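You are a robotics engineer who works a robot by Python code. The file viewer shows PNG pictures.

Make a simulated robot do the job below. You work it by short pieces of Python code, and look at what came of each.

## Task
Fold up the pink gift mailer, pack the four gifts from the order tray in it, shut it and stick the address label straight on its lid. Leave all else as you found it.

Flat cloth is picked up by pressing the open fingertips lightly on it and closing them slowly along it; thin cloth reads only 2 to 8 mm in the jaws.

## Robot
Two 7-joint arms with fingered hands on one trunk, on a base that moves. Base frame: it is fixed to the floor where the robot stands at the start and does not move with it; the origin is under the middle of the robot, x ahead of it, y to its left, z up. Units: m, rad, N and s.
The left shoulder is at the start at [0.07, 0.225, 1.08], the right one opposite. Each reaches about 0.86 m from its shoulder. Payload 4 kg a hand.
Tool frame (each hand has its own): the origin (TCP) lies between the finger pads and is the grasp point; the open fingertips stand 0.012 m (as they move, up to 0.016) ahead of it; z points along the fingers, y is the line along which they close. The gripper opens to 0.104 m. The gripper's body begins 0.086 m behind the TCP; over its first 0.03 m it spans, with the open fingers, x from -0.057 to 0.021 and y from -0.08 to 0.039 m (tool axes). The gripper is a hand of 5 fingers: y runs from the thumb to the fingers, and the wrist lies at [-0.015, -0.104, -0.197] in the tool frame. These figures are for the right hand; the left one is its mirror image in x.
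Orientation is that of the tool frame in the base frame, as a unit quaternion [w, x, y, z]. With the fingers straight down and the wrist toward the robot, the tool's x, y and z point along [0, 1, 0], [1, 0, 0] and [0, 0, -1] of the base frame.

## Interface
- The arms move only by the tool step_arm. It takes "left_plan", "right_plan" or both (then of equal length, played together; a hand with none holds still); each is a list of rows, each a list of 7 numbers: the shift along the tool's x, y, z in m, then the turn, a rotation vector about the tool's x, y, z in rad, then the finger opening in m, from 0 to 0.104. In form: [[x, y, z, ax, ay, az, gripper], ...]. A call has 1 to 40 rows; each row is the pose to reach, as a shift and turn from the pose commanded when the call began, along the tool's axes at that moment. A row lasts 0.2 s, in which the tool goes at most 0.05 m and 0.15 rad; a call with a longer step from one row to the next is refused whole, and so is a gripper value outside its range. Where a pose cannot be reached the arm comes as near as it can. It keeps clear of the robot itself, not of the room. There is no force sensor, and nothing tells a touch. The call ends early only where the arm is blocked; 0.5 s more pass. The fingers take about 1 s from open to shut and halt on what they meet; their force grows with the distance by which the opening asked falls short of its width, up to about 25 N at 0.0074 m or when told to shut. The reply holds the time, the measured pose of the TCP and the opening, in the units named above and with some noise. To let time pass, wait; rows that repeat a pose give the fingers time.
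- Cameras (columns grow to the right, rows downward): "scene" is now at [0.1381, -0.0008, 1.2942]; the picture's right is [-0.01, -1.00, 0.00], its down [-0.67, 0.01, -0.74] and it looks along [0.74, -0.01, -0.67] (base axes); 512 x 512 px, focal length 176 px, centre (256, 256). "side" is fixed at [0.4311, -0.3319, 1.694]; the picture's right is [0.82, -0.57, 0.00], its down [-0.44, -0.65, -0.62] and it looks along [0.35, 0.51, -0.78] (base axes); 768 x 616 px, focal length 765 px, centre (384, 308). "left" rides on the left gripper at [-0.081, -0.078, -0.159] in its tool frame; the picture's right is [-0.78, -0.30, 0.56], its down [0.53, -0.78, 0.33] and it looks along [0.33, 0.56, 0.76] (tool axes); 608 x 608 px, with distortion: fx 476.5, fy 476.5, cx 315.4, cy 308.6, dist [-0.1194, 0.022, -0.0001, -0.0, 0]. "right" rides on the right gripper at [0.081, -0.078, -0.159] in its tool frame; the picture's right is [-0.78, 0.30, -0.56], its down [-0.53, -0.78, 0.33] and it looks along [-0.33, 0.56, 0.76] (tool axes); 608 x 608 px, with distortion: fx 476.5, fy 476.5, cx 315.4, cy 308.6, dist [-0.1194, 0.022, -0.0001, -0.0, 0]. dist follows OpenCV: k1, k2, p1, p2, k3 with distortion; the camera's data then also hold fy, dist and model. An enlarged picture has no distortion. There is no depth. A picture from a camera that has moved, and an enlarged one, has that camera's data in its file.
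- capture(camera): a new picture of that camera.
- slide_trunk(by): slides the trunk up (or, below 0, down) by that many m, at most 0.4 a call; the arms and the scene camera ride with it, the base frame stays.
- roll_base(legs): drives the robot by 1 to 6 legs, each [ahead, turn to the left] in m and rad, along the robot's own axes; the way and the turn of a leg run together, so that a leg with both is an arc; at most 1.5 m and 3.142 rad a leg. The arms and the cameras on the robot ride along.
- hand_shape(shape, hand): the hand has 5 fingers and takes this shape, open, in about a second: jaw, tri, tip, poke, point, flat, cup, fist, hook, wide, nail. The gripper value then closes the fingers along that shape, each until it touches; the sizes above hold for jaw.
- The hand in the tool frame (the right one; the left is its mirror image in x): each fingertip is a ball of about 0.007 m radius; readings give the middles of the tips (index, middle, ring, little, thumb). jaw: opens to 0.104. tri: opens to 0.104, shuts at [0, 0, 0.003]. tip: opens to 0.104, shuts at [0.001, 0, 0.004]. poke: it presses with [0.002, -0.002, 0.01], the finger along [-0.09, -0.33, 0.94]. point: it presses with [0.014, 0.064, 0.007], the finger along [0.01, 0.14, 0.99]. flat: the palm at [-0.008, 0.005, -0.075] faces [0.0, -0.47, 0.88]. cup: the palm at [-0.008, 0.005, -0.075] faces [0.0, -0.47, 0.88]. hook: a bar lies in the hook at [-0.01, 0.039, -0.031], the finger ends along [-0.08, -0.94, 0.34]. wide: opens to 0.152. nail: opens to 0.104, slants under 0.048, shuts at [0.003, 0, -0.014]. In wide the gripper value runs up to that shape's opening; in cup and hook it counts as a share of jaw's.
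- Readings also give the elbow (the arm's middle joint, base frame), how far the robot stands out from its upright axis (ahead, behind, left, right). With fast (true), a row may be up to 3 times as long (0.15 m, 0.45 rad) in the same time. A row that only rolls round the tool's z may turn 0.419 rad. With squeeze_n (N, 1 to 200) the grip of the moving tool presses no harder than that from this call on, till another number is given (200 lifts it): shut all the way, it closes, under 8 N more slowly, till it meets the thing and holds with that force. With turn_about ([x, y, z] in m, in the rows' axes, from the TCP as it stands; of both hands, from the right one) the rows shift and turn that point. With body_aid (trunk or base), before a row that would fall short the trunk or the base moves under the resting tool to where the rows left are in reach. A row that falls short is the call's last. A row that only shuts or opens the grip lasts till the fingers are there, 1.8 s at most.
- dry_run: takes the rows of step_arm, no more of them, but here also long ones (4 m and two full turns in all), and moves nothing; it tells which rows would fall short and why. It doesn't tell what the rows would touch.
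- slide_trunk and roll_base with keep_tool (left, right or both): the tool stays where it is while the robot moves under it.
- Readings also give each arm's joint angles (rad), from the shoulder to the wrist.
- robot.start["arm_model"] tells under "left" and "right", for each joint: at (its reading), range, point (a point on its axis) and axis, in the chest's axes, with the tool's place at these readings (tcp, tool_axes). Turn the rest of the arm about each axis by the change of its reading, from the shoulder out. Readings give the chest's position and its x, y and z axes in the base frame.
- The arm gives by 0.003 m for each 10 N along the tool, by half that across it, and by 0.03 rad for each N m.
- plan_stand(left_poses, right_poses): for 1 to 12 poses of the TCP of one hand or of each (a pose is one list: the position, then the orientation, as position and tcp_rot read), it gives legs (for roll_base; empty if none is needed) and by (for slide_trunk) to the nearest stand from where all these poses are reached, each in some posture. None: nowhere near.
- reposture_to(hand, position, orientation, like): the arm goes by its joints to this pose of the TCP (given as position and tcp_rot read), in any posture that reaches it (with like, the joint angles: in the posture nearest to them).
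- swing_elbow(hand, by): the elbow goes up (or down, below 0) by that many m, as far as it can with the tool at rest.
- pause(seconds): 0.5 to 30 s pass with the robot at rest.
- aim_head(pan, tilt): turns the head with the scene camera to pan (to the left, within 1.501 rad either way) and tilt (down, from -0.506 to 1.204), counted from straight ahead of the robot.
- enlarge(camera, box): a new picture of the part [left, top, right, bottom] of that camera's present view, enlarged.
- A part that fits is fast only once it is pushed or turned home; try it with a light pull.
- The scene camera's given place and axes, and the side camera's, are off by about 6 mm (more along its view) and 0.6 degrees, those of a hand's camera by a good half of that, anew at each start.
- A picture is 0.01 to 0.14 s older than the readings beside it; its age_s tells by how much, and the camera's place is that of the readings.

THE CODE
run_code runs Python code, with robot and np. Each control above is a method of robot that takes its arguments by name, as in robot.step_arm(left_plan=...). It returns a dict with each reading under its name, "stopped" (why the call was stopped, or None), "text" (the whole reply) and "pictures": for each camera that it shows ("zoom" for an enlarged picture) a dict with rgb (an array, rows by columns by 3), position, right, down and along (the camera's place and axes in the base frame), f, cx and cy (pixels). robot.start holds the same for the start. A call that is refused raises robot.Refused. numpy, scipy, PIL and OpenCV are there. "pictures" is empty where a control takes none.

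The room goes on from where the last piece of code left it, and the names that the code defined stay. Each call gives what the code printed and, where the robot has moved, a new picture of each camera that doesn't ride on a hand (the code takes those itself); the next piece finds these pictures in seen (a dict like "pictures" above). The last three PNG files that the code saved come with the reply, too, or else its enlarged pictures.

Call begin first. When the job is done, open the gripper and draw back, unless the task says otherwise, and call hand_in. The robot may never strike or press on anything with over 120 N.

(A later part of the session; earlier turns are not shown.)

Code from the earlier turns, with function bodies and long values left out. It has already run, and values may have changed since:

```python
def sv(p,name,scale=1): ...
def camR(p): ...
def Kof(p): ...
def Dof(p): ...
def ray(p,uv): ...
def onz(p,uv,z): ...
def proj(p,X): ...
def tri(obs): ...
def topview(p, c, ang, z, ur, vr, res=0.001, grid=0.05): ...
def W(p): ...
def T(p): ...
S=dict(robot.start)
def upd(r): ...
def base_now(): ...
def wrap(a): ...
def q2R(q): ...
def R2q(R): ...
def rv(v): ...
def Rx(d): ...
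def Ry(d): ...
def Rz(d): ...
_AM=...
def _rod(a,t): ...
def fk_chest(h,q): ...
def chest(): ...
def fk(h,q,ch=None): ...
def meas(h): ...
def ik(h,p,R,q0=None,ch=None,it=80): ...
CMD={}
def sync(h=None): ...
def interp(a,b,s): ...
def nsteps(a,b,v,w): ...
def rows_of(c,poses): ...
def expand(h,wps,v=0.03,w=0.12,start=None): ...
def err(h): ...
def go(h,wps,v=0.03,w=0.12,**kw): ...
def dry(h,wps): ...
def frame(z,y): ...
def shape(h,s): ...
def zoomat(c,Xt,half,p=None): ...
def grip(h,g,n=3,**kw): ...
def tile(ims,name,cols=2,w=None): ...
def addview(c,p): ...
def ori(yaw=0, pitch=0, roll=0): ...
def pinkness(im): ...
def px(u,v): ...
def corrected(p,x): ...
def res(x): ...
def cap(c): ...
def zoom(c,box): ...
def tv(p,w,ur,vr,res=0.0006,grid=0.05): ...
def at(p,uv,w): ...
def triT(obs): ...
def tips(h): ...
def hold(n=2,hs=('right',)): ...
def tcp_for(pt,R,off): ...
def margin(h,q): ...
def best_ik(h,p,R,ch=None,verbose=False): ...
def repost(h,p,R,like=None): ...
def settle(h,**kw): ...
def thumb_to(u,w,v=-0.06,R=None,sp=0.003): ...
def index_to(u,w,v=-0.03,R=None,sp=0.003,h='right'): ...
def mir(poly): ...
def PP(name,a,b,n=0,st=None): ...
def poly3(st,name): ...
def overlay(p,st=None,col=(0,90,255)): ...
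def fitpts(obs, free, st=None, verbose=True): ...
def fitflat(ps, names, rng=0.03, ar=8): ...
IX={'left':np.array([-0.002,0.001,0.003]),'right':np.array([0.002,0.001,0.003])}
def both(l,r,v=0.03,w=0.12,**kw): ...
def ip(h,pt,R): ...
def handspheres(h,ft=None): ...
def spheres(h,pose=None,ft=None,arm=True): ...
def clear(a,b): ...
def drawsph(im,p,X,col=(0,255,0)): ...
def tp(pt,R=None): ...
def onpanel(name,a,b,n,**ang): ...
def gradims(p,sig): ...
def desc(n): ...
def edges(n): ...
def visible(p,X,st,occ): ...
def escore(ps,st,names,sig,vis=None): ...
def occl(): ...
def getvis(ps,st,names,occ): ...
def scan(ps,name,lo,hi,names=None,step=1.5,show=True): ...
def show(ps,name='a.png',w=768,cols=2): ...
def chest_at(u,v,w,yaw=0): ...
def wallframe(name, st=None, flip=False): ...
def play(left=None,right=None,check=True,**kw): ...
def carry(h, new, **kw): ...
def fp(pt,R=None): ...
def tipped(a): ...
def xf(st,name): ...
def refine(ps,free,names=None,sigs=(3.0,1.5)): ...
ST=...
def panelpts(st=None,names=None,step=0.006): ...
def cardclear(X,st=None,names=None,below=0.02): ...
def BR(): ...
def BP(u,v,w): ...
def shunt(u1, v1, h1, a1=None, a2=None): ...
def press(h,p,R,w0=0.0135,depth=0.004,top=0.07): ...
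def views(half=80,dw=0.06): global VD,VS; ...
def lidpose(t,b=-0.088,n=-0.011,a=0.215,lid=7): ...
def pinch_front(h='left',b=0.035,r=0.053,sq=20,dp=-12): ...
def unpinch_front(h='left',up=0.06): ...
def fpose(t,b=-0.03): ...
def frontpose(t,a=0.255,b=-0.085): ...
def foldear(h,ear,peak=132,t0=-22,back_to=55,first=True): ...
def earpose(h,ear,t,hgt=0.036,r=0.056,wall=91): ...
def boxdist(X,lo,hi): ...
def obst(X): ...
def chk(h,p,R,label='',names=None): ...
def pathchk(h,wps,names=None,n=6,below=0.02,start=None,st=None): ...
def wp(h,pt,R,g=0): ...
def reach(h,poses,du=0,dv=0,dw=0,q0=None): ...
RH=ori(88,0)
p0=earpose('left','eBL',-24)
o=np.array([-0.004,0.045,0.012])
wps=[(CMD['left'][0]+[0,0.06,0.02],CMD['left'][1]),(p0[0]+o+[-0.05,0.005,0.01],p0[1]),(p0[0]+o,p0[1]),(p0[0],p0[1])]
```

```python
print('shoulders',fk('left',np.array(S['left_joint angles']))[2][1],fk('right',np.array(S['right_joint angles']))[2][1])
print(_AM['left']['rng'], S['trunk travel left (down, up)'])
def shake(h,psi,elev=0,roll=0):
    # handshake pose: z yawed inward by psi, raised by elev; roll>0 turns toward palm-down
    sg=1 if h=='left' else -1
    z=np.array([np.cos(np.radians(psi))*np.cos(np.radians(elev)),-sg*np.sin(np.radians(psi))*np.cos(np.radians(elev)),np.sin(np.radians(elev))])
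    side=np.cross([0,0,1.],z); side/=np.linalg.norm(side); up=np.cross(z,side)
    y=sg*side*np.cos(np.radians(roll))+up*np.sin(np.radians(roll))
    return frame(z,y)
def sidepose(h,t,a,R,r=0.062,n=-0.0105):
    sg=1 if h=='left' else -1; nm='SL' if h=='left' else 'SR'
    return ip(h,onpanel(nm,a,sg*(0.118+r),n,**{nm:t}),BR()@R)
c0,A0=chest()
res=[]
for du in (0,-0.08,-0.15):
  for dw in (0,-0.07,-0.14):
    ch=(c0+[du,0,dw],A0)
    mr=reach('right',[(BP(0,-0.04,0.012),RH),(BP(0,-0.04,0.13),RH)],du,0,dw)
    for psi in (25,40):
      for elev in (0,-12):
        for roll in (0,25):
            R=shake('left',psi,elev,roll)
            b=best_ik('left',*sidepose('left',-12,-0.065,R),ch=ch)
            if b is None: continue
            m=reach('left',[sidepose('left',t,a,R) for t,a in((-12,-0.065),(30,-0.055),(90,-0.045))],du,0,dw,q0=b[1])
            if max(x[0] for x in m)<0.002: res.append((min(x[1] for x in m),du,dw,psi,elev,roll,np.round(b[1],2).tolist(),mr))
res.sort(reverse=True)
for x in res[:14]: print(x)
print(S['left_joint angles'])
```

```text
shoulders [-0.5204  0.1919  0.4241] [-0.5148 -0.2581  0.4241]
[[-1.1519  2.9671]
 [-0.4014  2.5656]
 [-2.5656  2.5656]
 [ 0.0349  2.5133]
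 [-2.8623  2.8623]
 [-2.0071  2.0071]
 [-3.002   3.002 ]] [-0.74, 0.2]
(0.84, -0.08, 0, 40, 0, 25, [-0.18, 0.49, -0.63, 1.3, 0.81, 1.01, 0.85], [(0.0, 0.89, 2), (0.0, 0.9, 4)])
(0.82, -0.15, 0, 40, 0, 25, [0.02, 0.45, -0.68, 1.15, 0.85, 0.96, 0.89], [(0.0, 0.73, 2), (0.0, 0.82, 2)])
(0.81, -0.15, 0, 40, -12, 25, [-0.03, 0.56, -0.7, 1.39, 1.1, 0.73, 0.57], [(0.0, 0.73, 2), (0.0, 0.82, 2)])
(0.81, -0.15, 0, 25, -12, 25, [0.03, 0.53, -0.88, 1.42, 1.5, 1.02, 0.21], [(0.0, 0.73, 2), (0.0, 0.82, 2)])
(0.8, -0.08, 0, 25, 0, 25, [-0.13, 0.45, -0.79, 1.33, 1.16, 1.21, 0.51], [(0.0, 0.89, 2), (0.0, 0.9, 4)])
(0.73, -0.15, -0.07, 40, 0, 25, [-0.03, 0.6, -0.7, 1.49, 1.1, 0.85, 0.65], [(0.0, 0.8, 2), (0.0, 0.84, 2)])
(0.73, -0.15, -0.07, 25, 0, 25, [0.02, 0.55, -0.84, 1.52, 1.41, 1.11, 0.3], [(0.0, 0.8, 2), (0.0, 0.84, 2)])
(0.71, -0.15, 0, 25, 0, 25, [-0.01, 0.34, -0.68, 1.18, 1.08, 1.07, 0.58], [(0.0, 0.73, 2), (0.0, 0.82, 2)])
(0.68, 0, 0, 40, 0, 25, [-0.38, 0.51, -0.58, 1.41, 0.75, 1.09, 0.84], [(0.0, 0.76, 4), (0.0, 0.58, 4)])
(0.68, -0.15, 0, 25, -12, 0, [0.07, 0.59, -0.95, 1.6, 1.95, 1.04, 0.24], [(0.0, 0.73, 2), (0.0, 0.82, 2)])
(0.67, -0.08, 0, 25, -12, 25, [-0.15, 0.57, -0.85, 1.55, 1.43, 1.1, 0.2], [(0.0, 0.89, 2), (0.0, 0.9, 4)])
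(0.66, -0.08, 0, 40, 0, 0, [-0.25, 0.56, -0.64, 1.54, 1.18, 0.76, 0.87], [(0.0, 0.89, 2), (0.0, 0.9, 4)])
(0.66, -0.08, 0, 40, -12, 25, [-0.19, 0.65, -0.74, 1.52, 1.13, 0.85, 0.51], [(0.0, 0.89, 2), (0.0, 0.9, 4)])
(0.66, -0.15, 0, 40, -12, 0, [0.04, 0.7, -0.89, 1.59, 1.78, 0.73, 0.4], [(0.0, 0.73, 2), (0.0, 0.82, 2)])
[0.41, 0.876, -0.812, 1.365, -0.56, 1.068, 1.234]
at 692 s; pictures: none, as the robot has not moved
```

```python
ch=(c0+[-0.08,0,0],A0)
traj=[(-12,-0.0665),(0,-0.0665),(12,-0.0665),(24,-0.062),(45,-0.055),(70,-0.05),(90,-0.05)]
for psi,elev,roll in ((40,0,25),(30,0,10),(25,0,25),(30,0,0),(35,5,10)):
    R=shake('left',psi,elev,roll); print(psi,elev,roll)
    b=best_ik('left',*sidepose('left',-12,-0.065,R),ch=ch)
    print(reach('left',[sidepose('left',t,a,R) for t,a in traj],-0.08,0,0,q0=b[1]))
    for t,a in traj:
        s=dict(ST); s['SL']=max(t,0)
        X=spheres('left',sidepose('left',t,a,R),arm=False)
        print('  ',t,obst(X)['table'],cardclear(X,s,below=0.012))
```

```text
40 0 25
[(0.0, 0.89, 2), (0.0, 0.91, 2), (0.0, 0.92, 1), (0.0, 0.91, 1), (0.0, 0.9, 1), (0.0, 0.87, 4), (0.0, 0.83, 4)]
   -12 0.009 {'SL': (0.008, 7), 'rL': (0.007, 6), 'iL': (0.005, 20)}
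   0 0.009 {'SL': (-0.004, 7), 'rL': (-0.005, 7), 'iL': (-0.005, 20)}
   12 0.009 {'SL': (-0.0, 7), 'rL': (-0.001, 7), 'iL': (-0.001, 7)}
   24 0.014 {'SL': (0.002, 10), 'rL': (0.003, 7), 'iL': (0.003, 7)}
   45 0.021 {'SL': (0.002, 10), 'rL': (0.007, 9), 'iL': (0.009, 7)}
   70 0.028 {'SL': (0.001, 10), 'rL': (0.009, 10)}
   90 0.034 {'eFL': (0.001, 10), 'SL': (0.001, 10), 'rL': (0.009, 10)}
30 0 10
[(0.0, 0.84, 2), (0.0, 0.86, 2), (0.0, 0.86, 1), (0.0, 0.86, 1), (0.0, 0.81, 4), (0.0, 0.75, 4), (0.0, 0.73, 4)]
   -12 0.009 {'SL': (0.01, 7), 'rL': (0.01, 7), 'iL': (0.012, 6)}
   0 0.009 {'SL': (-0.002, 7), 'rL': (-0.002, 7), 'iL': (-0.001, 7)}
   12 0.01 {'SL': (0.001, 7), 'rL': (0.001, 7), 'iL': (0.002, 7)}
   24 0.014 {'SL': (0.002, 10), 'rL': (0.004, 7), 'iL': (0.005, 7)}
   45 0.027 {'SL': (0.001, 10), 'rL': (0.007, 9), 'iL': (0.011, 7)}
   70 0.035 {'SL': (0.001, 10), 'rL': (0.009, 10)}
   90 0.039 {'eFL': (0.001, 10), 'SL': (0.001, 10), 'rL': (0.009, 10)}
25 0 25
[(0.0, 0.8, 6), (0.0, 0.82, 6), (0.0, 0.84, 6), (0.0, 0.86, 6), (0.0, 0.9, 6), (0.0, 0.86, 4), (0.0, 0.84, 4)]
   -12 0.009 {'SL': (0.008, 7), 'rL': (0.009, 7), 'iL': (0.011, 6)}
   0 0.009 {'SL': (-0.004, 7), 'rL': (-0.002, 7), 'iL': (-0.0, 7)}
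   12 0.009 {'SL': (-0.001, 7), 'rL': (0.0, 7), 'iL': (0.001, 7)}
   24 0.014 {'SL': (0.002, 7), 'rL': (0.001, 7), 'iL': (0.003, 7)}
   45 0.032 {'SL': (0.002, 10), 'rL': (0.006, 9), 'iL': (0.008, 7)}
   70 0.04 {'SL': (0.001, 10), 'rL': (0.009, 9)}
   90 0.044 {'eFL': (0.001, 10), 'SL': (0.001, 10), 'rL': (0.009, 10)}
30 0 0
[(0.0, 0.88, 2), (0.0, 0.87, 1), (0.0, 0.85, 4), (0.0, 0.8, 4), (0.0, 0.73, 4), (0.0, 0.67, 4), (0.0, 0.66, 4)]
   -12 0.009 {'SL': (0.012, 7), 'rL': (0.012, 7)}
   0 0.009 {'SL': (-0.001, 7), 'rL': (-0.0, 7), 'iL': (0.0, 7)}
   12 0.01 {'SL': (0.002, 10), 'rL': (0.003, 7), 'iL': (0.003, 7)}
   24 0.014 {'SL': (0.002, 10), 'rL': (0.005, 9), 'iL': (0.006, 7)}
   45 0.026 {'SL': (0.001, 10), 'rL': (0.008, 9), 'iL': (0.012, 9)}
   70 0.031 {'SL': (0.001, 10), 'rL': (0.009, 10)}
   90 0.036 {'eFL': (0.001, 10), 'SL': (0.0, 10), 'rL': (0.009, 10)}
35 5 10
[(0.0, 0.74, 7), (0.0, 0.71, 7), (0.0, 0.68, 7), (0.0, 0.64, 7), (0.0, 0.56, 7), (0.0, 0.46, 7), (0.0, 0.4, 7)]
   -12 0.009 {'SL': (0.012, 7), 'rL': (0.012, 7)}
   0 0.009 {'SL': (-0.001, 7), 'rL': (-0.001, 7), 'iL': (-0.0, 7)}
   12 0.01 {'SL': (0.002, 10), 'rL': (0.003, 7), 'iL': (0.003, 7)}
   24 0.014 {'SL': (0.002, 10), 'rL': (0.005, 9), 'iL': (0.006, 7)}
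   45 0.018 {'SL': (0.001, 10), 'rL': (0.008, 9), 'iL': (0.012, 9)}
   70 0.025 {'SL': (0.001, 10), 'rL': (0.009, 10)}
   90 0.028 {'eFL': (0.001, 10), 'SL': (0.001, 10), 'rL': (0.009, 10)}
at 692 s; pictures: none, as the robot has not moved
```

```python
both([(CMD['left'][0]+[-0.01,0.07,0.02],None),([-0.27,0.25,0.08],ori(-50,55))],[(BP(0,-0.02,0.03),RH),(BP(0,-0.035,0.13),RH,0.07)],v=0.03)
r=upd(robot.roll_base(legs=[[-0.08,0]])); sync(); print(base_now(),chest()[0])
RS=shake('left',30,0,10)
pA=sidepose('left',-14,-0.0665,RS)
wps=[(pA[0]+[-0.07,0.02,0.03],pA[1]),(pA[0]+[-0.04,0,0],pA[1])]
pathchk('left',wps)
print(dry('left',wps+[sidepose('left',t,a,RS) for t,a in traj]).split('\n')[0] if False else '')
both(wps[:1],[(BP(0,-0.035,0.13),RH,0.07)],v=0.03)
go('left',wps[1:],v=0.02); settle('left'); IX['left']=np.array(S['left_fingertips'][0]); print(IX['left'],S['left_joint angles'])
views(80,0.05); ps=[VS,VD,cap('left'),cap('right')]
refine(ps,['u','v','yaw','F','B','eFL','eBL','eFR','eBR'])
show(ps)
```

```text
left at [-0.2707  0.2505  0.0825] err [-0.0007  0.0005  0.0025] [0.0094 0.0026 0.0012] gap 0.0001
right at [-0.1575 -0.0405  0.1308] err [-0.0009 -0.0005  0.0008] [ 0.0005  0.0019 -0.0003] gap 0.0731
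(np.float64(-0.6677081401492696), np.float64(-0.03759055171719904), np.float64(0.012394333261389279)) [-0.6651 -0.033   0.4225]
left seg 0 {}
left seg 1 {}

left at [-0.298   0.1932  0.0043] err [-0.0009  0.0016 -0.001 ] [ 0.0004  0.0011 -0.001 ] gap 0.0001
right at [-0.1581 -0.0397  0.1302] err [-0.0015  0.0003  0.0002] [ 0.0005  0.0019 -0.0003] gap 0.0731
left at [-0.2679  0.174  -0.0251] err [-0.0008  0.0023 -0.0004] [0.0016 0.0004 0.0004] gap 0.0001
left at [-0.2671  0.1732 -0.0242] err [-0.      0.0016  0.0005] [ 0.0004  0.0011 -0.001 ] gap 0.0001
[-0.0016  0.0006  0.0036] [-0.438, 0.304, -0.387, 1.513, 0.84, 0.843, 0.831]
{'u': -0.1561, 'v': -0.004, 'yaw': 0.2, 'F': 88.5, 'B': 87.9, 'eFL': 84.3, 'eBL': 83.0, 'eFR': 87.5, 'eBR': 83.6}
at 703 s; pictures: scene, side, a.png
```

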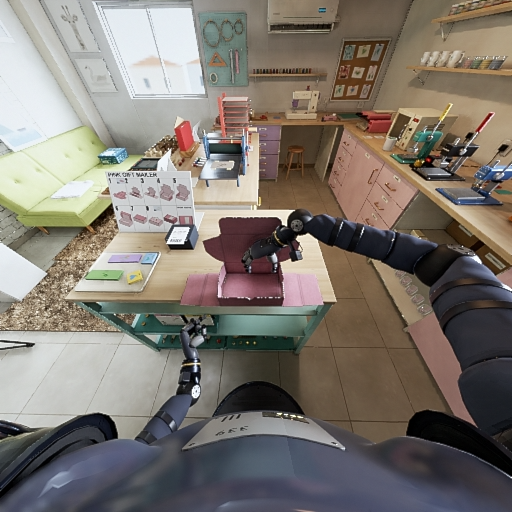

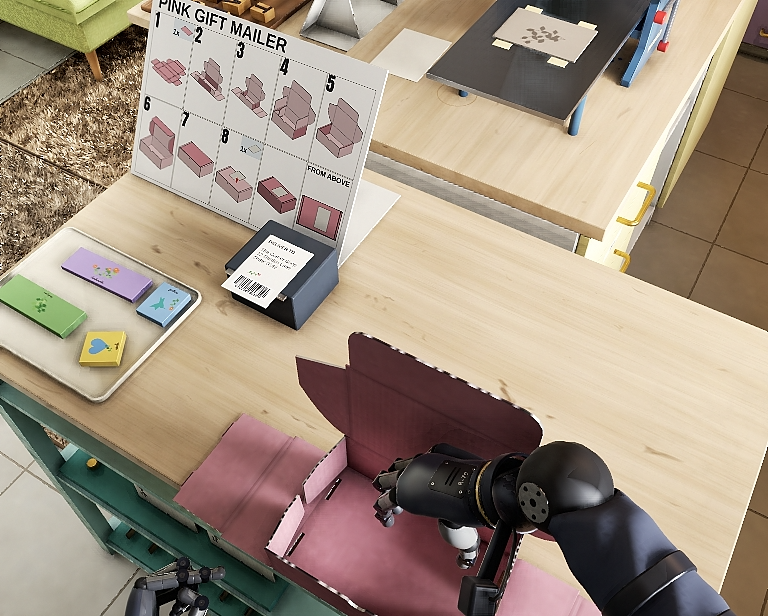

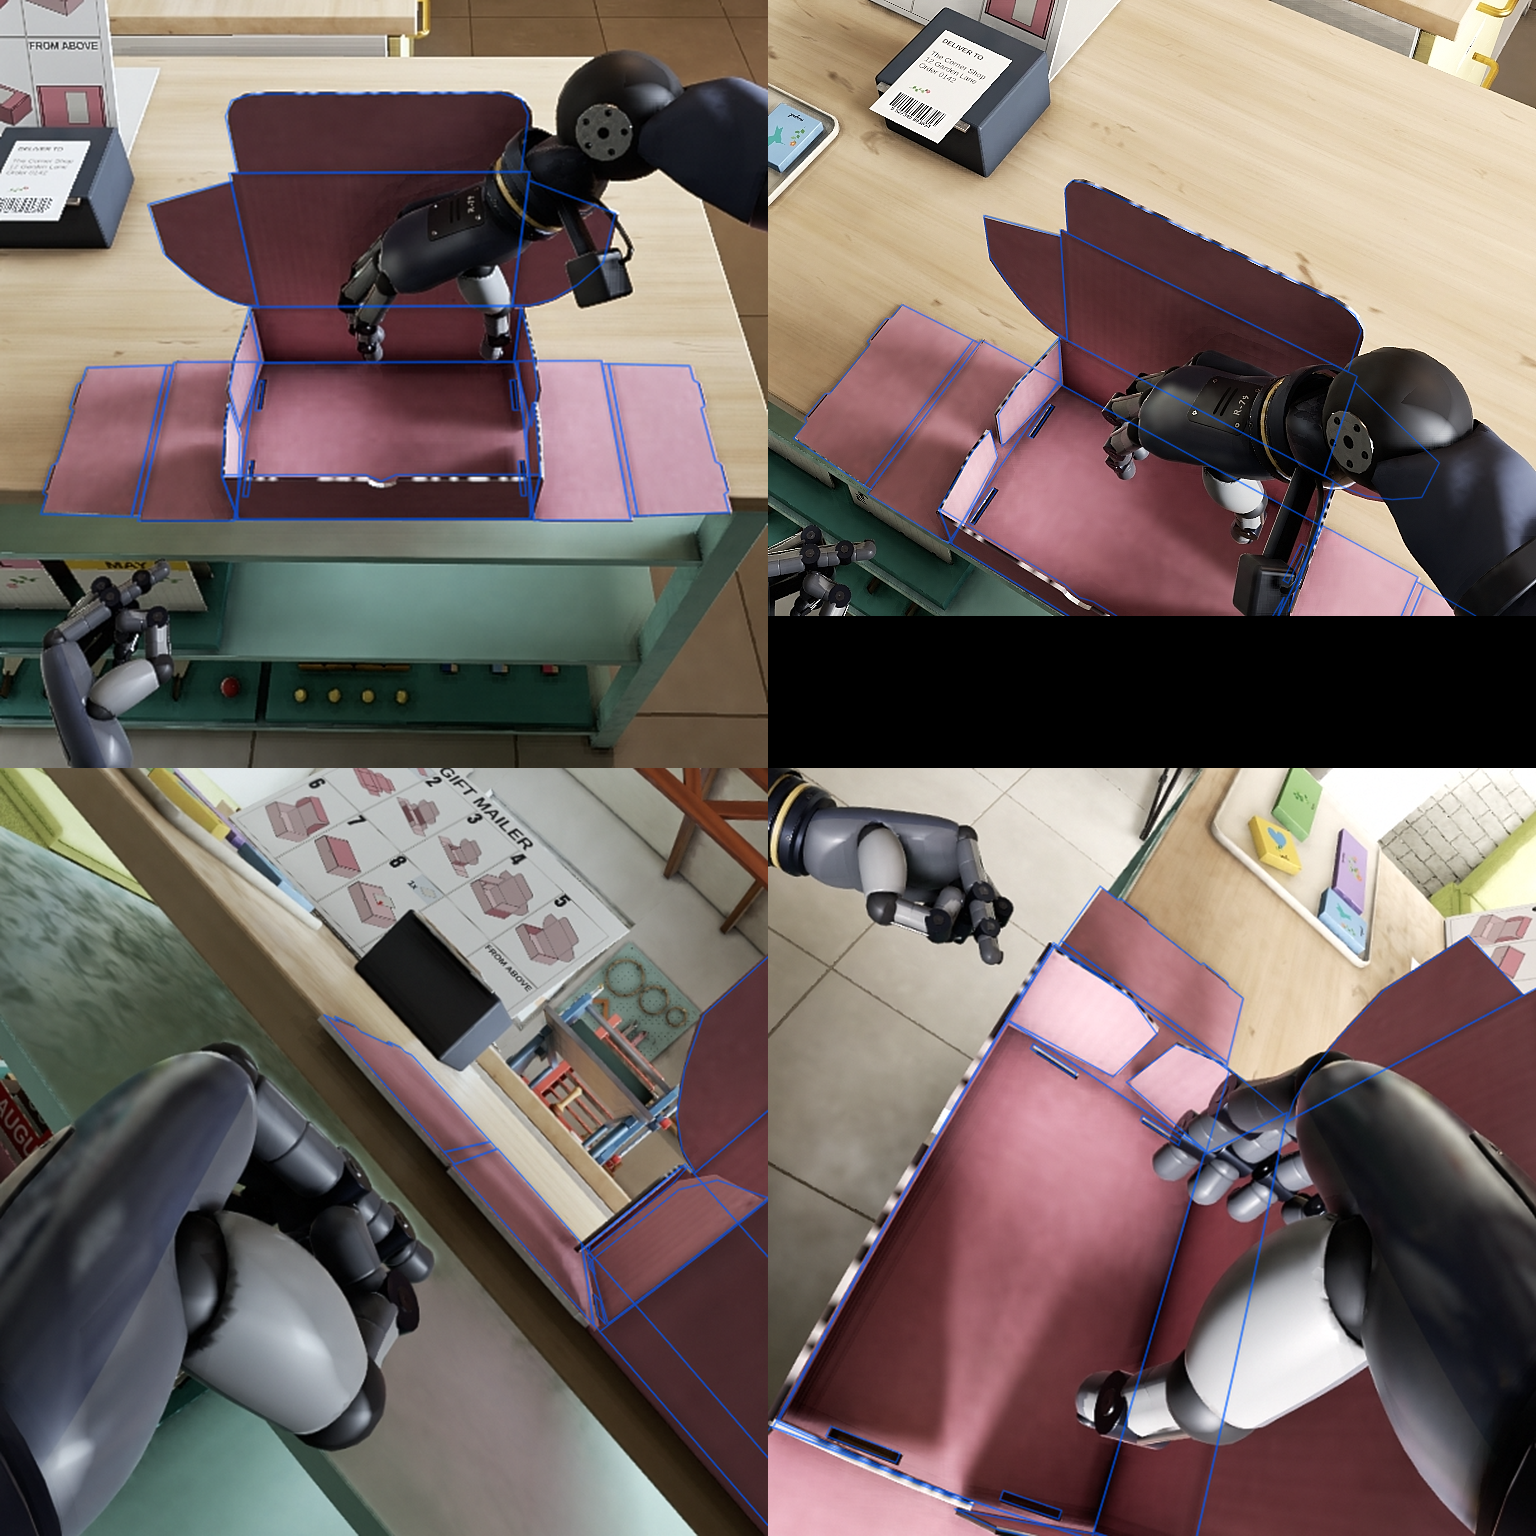

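```python
go('right',[(BP(0,0.015,0.12),RH,0.085)],quiet=True)
press('right',BP(0,0.015,0),RH,w0=0.014,depth=0.006)
go('left',[sidepose('left',-14,-0.0665,RS)],v=0.012)
print(tips('left')[0])
play(left=[(*sidepose('left',t,a,RS),0.0) for t,a in [(-8,-0.0665),(-2,-0.0665),(4,-0.0665),(10,-0.0665),(17,-0.066),(24,-0.063),(31,-0.060),(38,-0.057)]])
print(tips('left')[0])
ST['SL']=38
views(80,0.05); ps=[VS,VD,cap('left'),cap('right')]
scan(ps,'SL',0,60,['SL','iL'])
refine(ps,['u','v','yaw','F','B','eFL','eBL','SL'])
show(ps)
```

```text
right at [-0.1561  0.0128  0.0146] err [0.0001 0.0017 0.0066] [ 0.0123 -0.0091  0.0021] gap 0.0865
[0.0108 0.0123 0.0153 0.0306 0.0113]
left at [-0.2251  0.1731 -0.0221] err [0.0014 0.0002 0.0013] [ 0.0009 -0.0008 -0.0008] gap 0.0001
[-0.2218  0.1716 -0.0204]
left at [-0.2158  0.17    0.0342] err [ 0.0011 -0.0007  0.0025] [ 0.0021 -0.0016  0.0006] gap 0.0001
[-0.2126  0.1685  0.0359]
SL 39.0 score 427.1 median 234.3
{'u': -0.1558, 'v': -0.0045, 'yaw': -0.1, 'F': 86.8, 'B': 84.5, 'eFL': 82.3, 'eBL': 83.0, 'SL': 38.2}
at 712 s; pictures: scene, side, a.png
```

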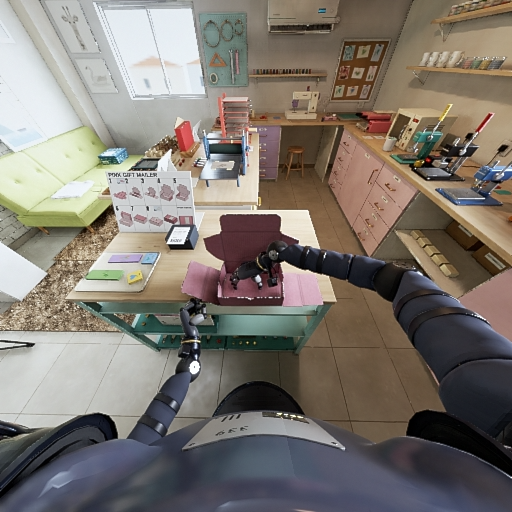

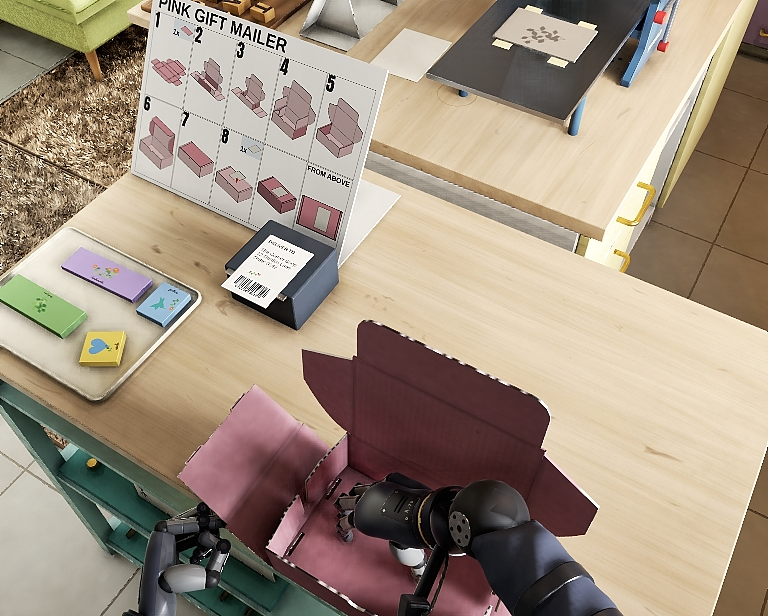

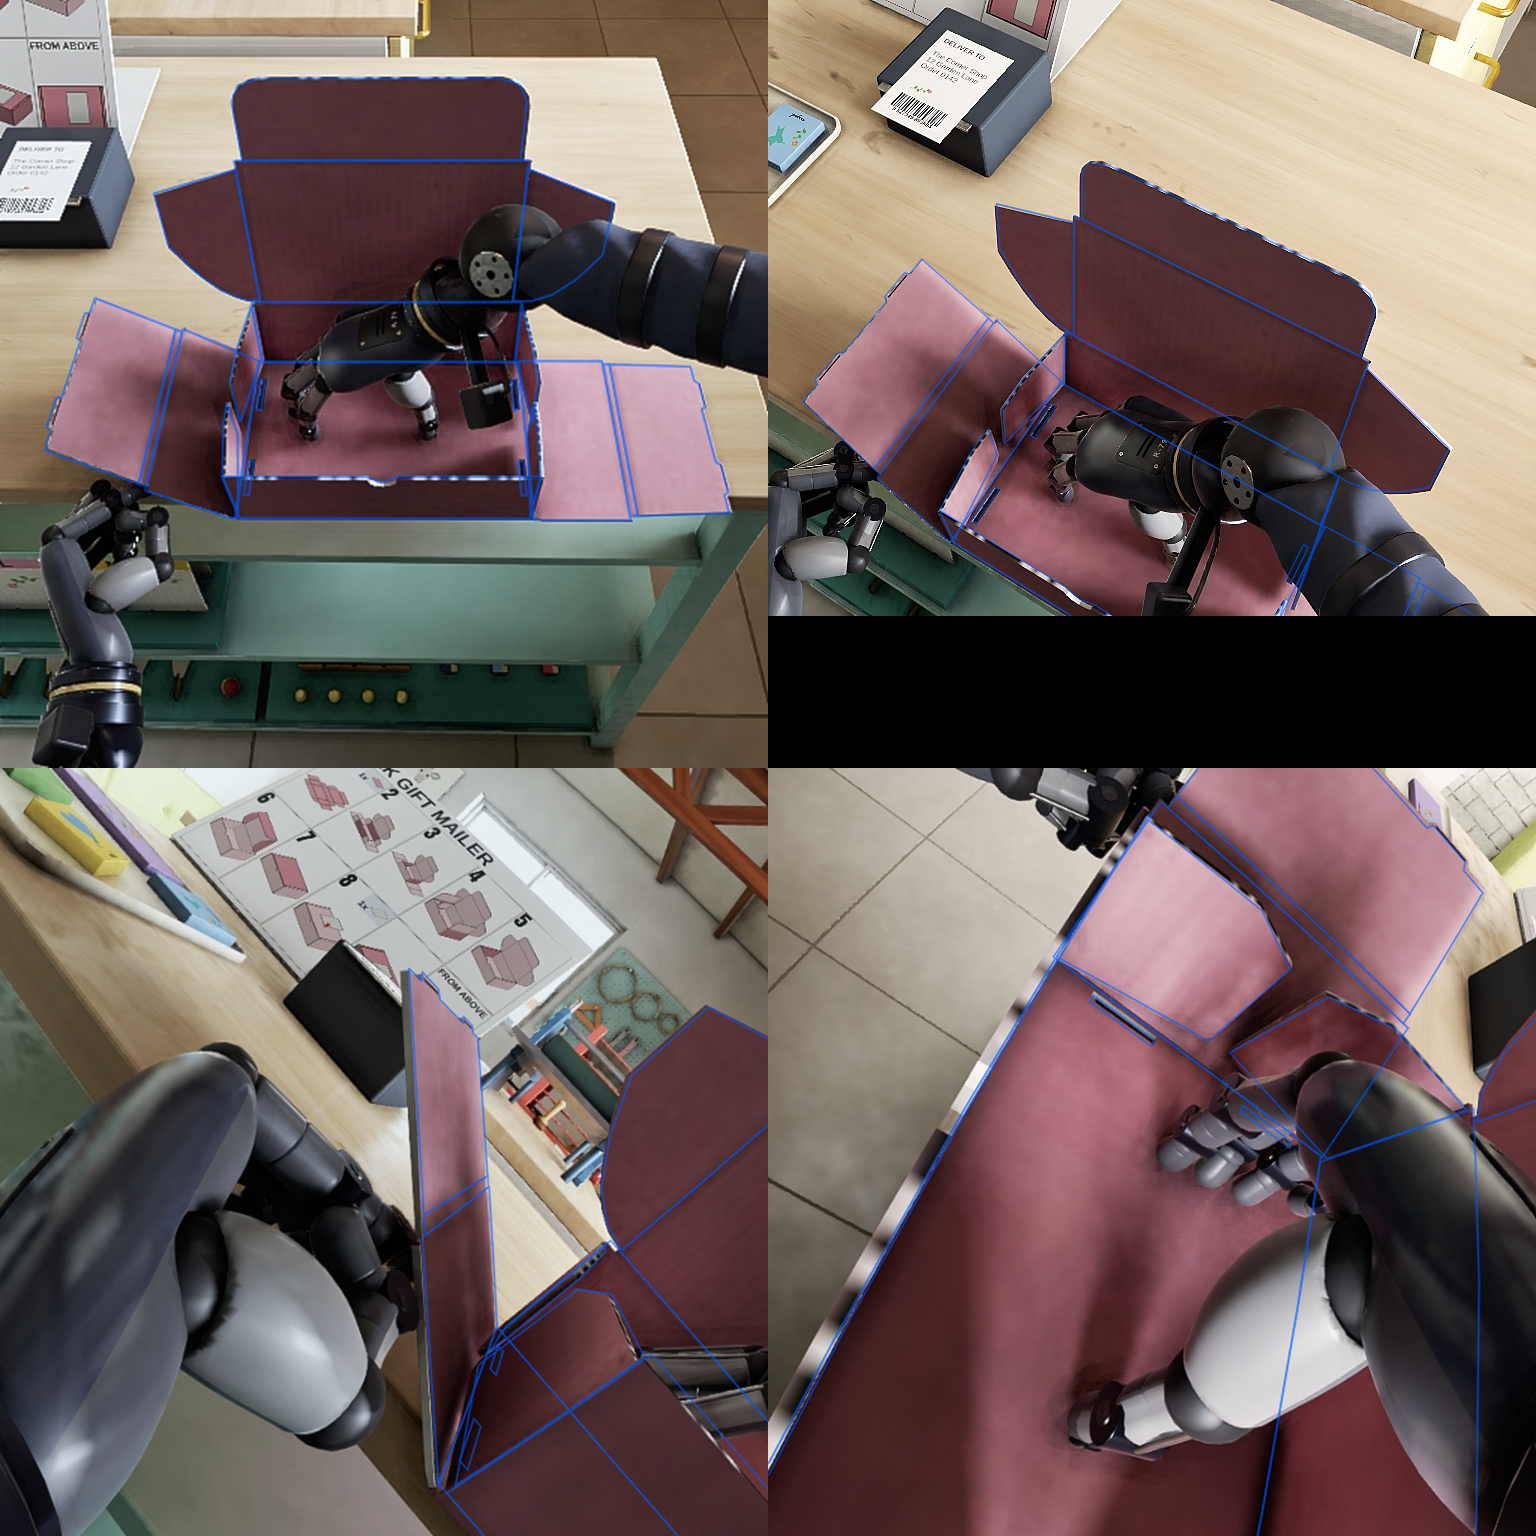

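```python
play(left=[(*sidepose('left',t,a,RS),0.0) for t,a in [(44,-0.055),(50,-0.053),(56,-0.052),(62,-0.051)]])
ST['SL']=62
views(70,0.07); ps=[VS,VD,cap('left'),cap('right')]
scan(ps,'SL',45,75,['SL','iL']); scan(ps,'B',65,95,['B','lid','tuck','fL'])
refine(ps,['u','v','yaw','F','B','lid','eFL','eBL','SL'])
show(ps)
```

```text
left at [-0.21    0.152   0.0543] err [-0.0001 -0.0015  0.0027] [0.0016 0.0004 0.0035] gap 0.0001
SL 61.5 score 378.0 median 247.5
B 83.0 score 470.3 median 233.7
{'u': -0.1568, 'v': -0.0051, 'yaw': -0.0, 'F': 86.8, 'B': 83.4, 'lid': 0.9, 'eFL': 86.3, 'eBL': 84.8, 'SL': 61.0}
at 714 s; pictures: scene, side, a.png
```

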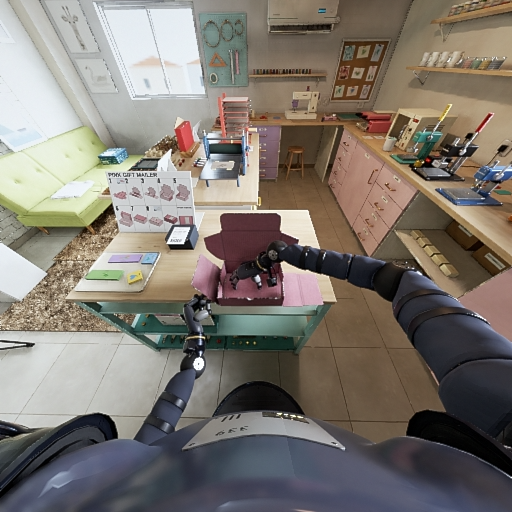

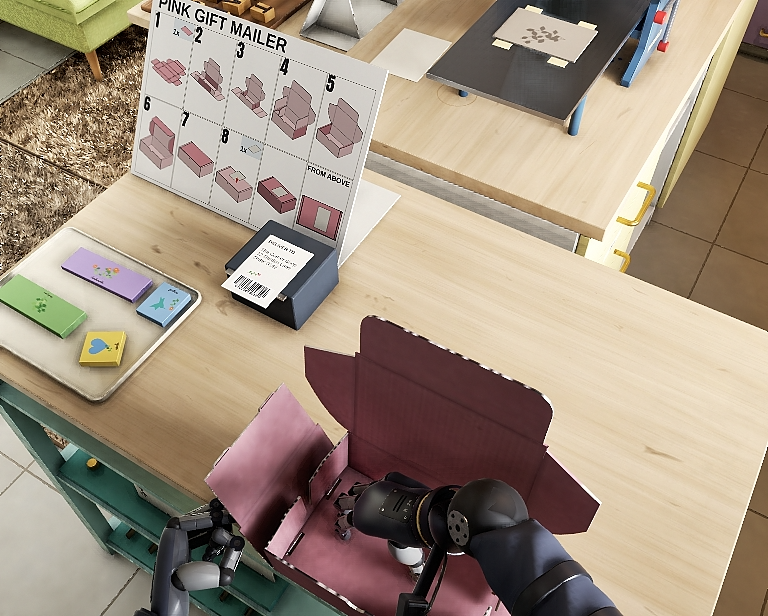

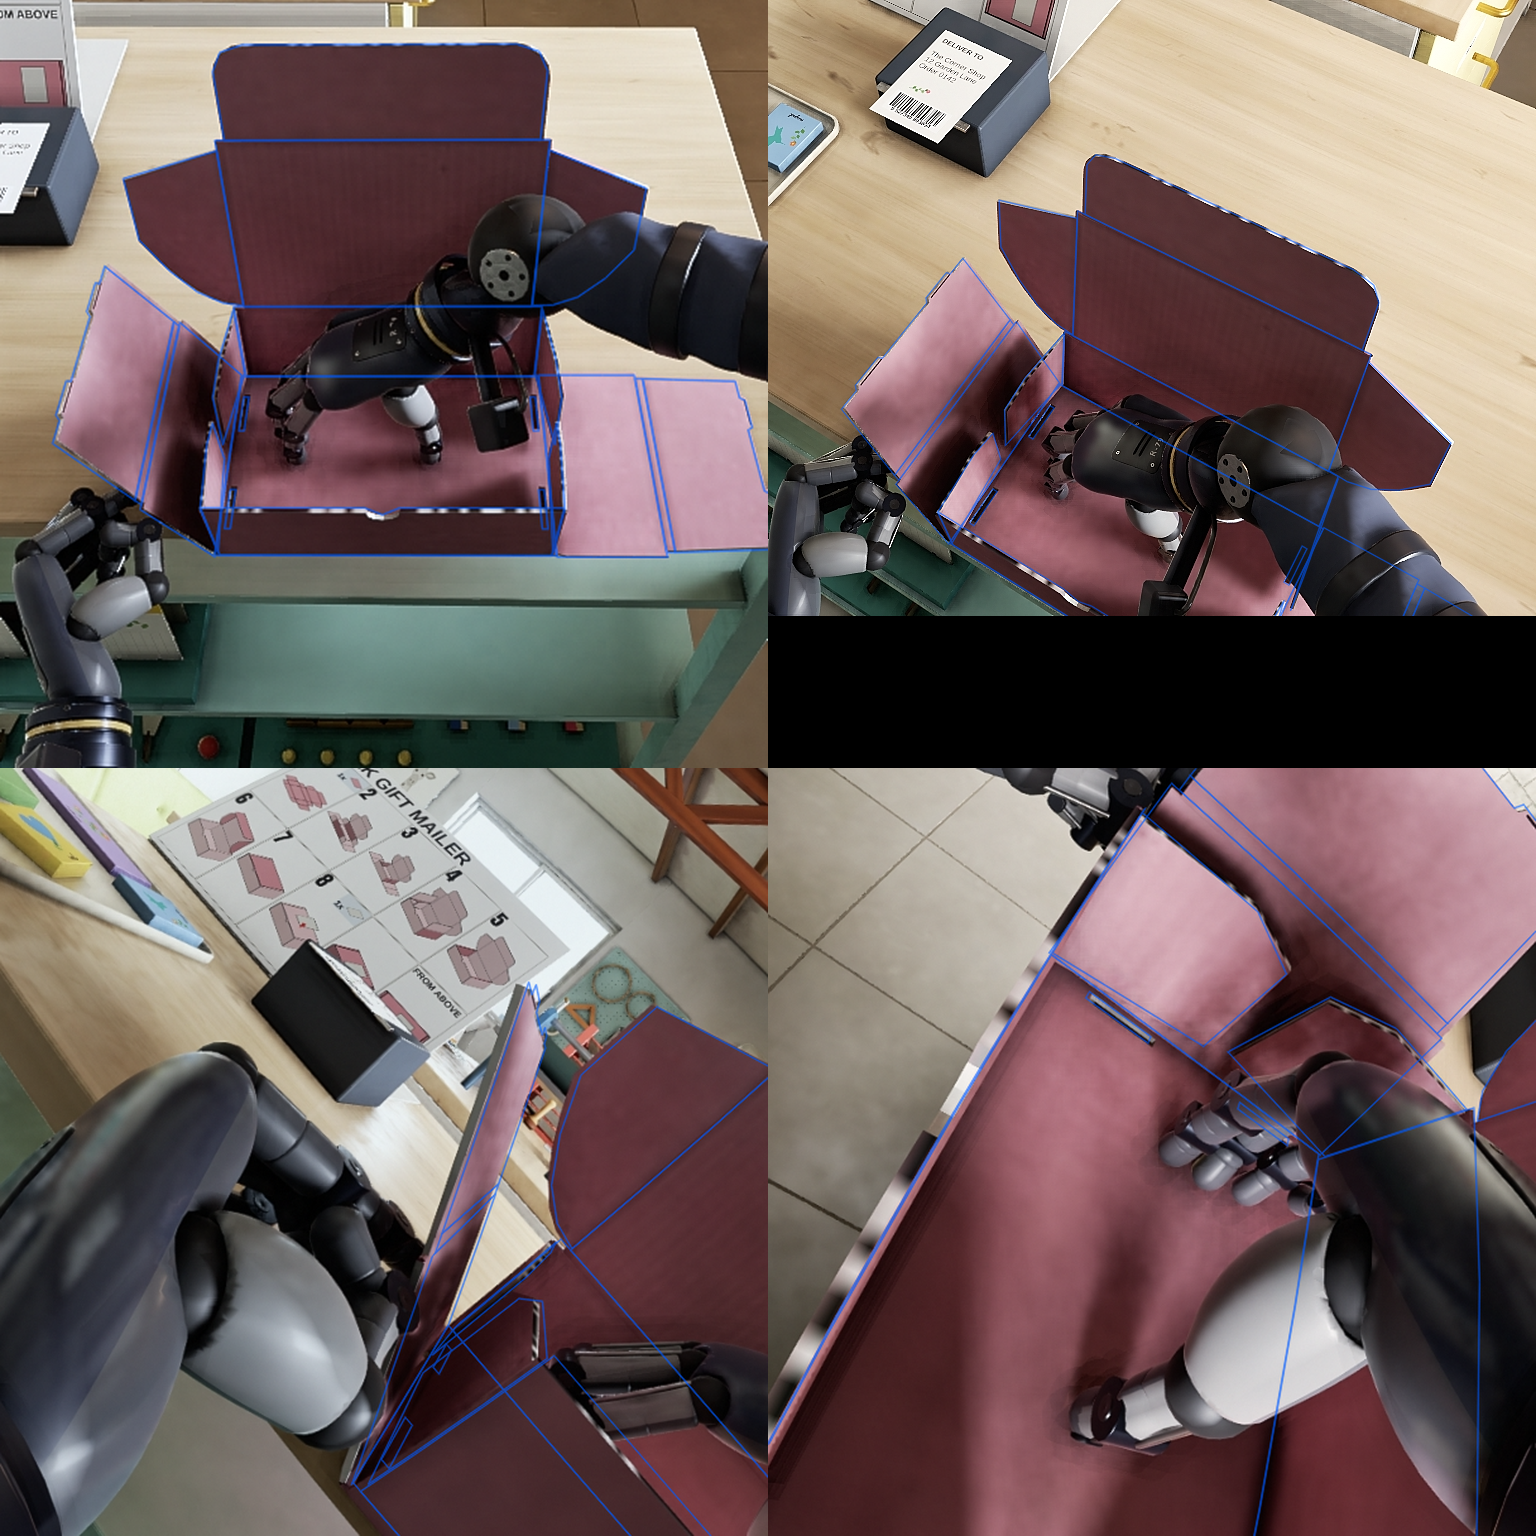

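```python
play(left=[(*sidepose('left',t,a,RS),0.0) for t,a in [(68,-0.05),(74,-0.05),(80,-0.05),(86,-0.05),(91,-0.05)]])
ST.update(SL=90,eFL=90,eBL=90)
views(70,0.07); ps=[VS,VD,cap('left'),cap('right')]
scan(ps,'SL',75,100,['SL','iL']); scan(ps,'B',65,95,['B','lid','tuck','fL'])
refine(ps,['u','v','yaw','F','B','lid','eFL','eBL','SL'])
show(ps)
```

```text
left at [-0.2097  0.1232  0.0665] err [ 0.0003 -0.0008  0.0025] [0.0016 0.0004 0.0028] gap 0.0001
SL 90.0 score 382.4 median 247.6
B 83.0 score 435.3 median 228.1
{'u': -0.1569, 'v': -0.0051, 'yaw': 0.1, 'F': 86.9, 'B': 82.6, 'lid': 1.9, 'eFL': 91.5, 'eBL': 92.0, 'SL': 89.5}
at 716 s; pictures: scene, side, a.png
```

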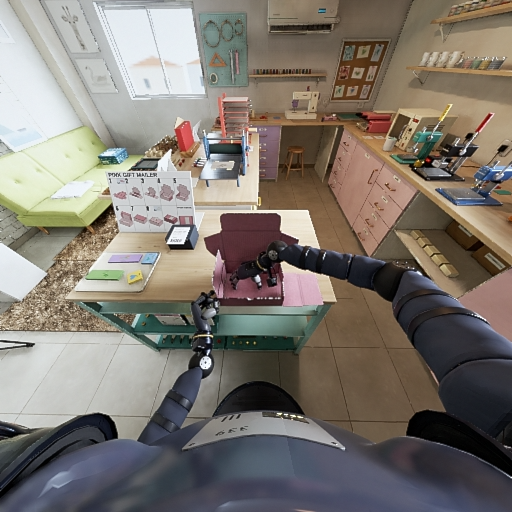

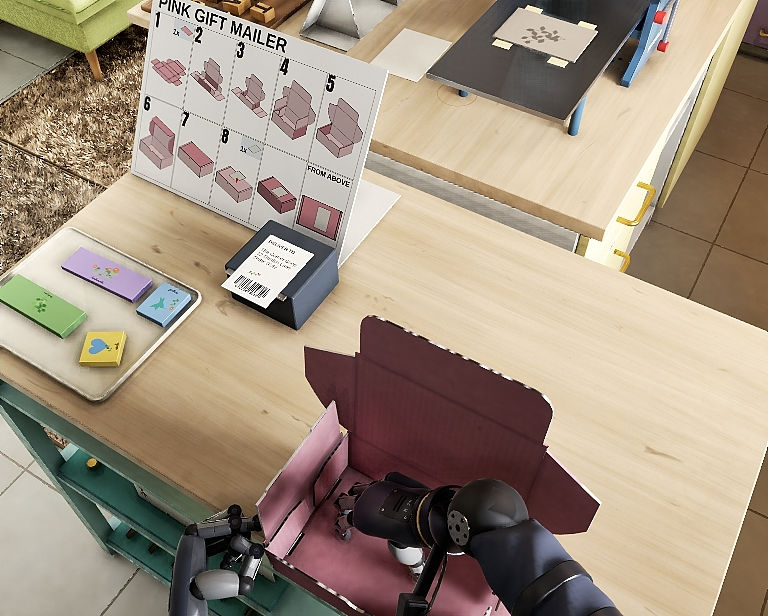

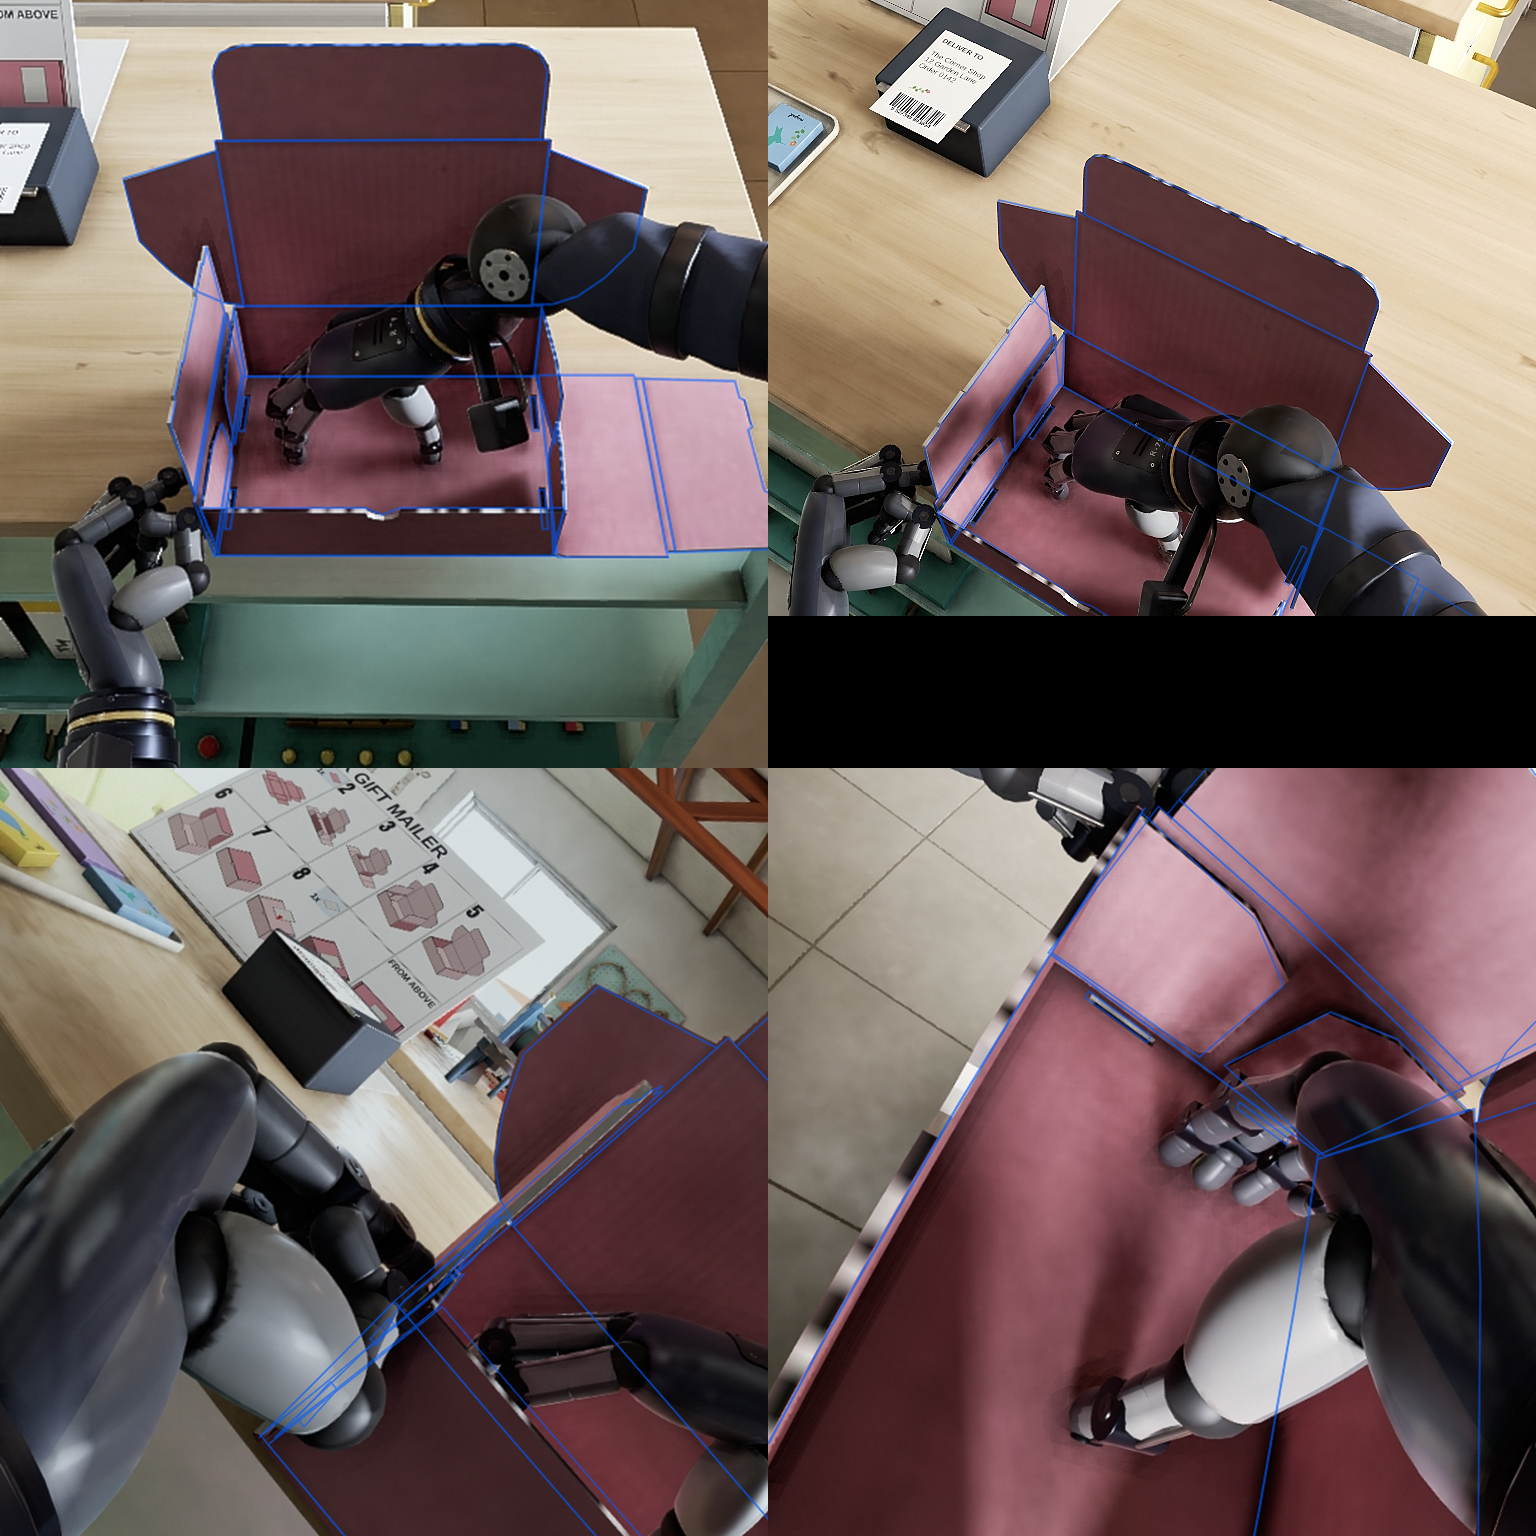

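```python
play(left=[(*sidepose('left',t,a,RS),0.0) for t,a in [(80,-0.05),(70,-0.05),(60,-0.05),(50,-0.052),(40,-0.056)]],quiet=True)
go('left',[(CMD['left'][0]+[-0.06,0.03,0.01],None)],v=0.025,quiet=True)
both([([-0.29,0.27,0.12],ori(-55,50))],[(BP(0,0.015,0.035),RH)],v=0.03)
go('right',[(BP(0,-0.045,0.035),RH,0.06)],v=0.02)
shape('left','jaw'); sync('left')
FT={}
for g in (0.104,0.07,0.05,0.03,0.012):
    grip('left',g,n=3); FT[g]=np.array(S['left_fingertips']); print(g,S['left_finger_gap'],FT[g].tolist())
grip('left',0.05,n=2)
ST['SL']=60
views(70,0.07); ps=[VS,VD,cap('left'),cap('right')]
scan(ps,'SL',45,90,['SL','iL']); scan(ps,'B',65,95,['B','lid','tuck','fL'])
refine(ps,['u','v','yaw','F','B','lid','eFL','eBL','SL'])
show(ps)
```

```text
left at [-0.2892  0.2696  0.1207] err [ 0.0008 -0.0004  0.0007] [-0.0006 -0.0031  0.0044] gap 0.0001
right at [-0.1572  0.009   0.0362] err [-0.0003 -0.0009  0.0012] [ 0.001  -0.0044  0.0017] gap 0.0851
right at [-0.1571 -0.0481  0.0345] err [-0.0002  0.002  -0.0005] [ 0.003  -0.0048  0.0017] gap 0.0613
0.104 0.103 [[-0.0066, 0.054, 0.0041], [0.011, 0.0587, 0.0047], [0.0268, 0.0592, 0.0018], [0.042, 0.0559, -0.0182], [-0.0009, -0.0585, 0.0022]]
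0.07 0.0688 [[-0.0058, 0.0426, 0.0036], [0.0108, 0.0424, 0.0044], [0.0271, 0.0435, 0.0015], [0.0431, 0.0442, -0.0133], [0.0, -0.0428, 0.0031]]
0.05 0.0501 [[-0.0059, 0.0327, 0.0043], [0.0116, 0.0323, 0.0041], [0.0277, 0.0332, 0.001], [0.042, 0.0353, -0.0116], [0.0002, -0.0329, 0.0036]]
0.03 0.0315 [[-0.0058, 0.022, 0.0035], [0.0107, 0.0227, 0.0038], [0.027, 0.0233, -0.0001], [0.0431, 0.0245, -0.0121], [0.0, -0.0232, 0.003]]
0.012 0.0131 [[-0.0067, 0.0124, 0.0036], [0.0112, 0.0121, 0.0041], [0.0269, 0.0137, 0.0004], [0.0432, 0.015, -0.0129], [0.0002, -0.0136, 0.0025]]
SL 51.0 score 376.5 median 224.7
B 83.0 score 527.0 median 244.4
{'u': -0.1574, 'v': -0.0048, 'yaw': -0.1, 'F': 86.7, 'B': 83.1, 'lid': 1.0, 'eFL': 85.1, 'eBL': 86.1, 'SL': 51.5}
at 733 s; pictures: scene, side, a.png
```

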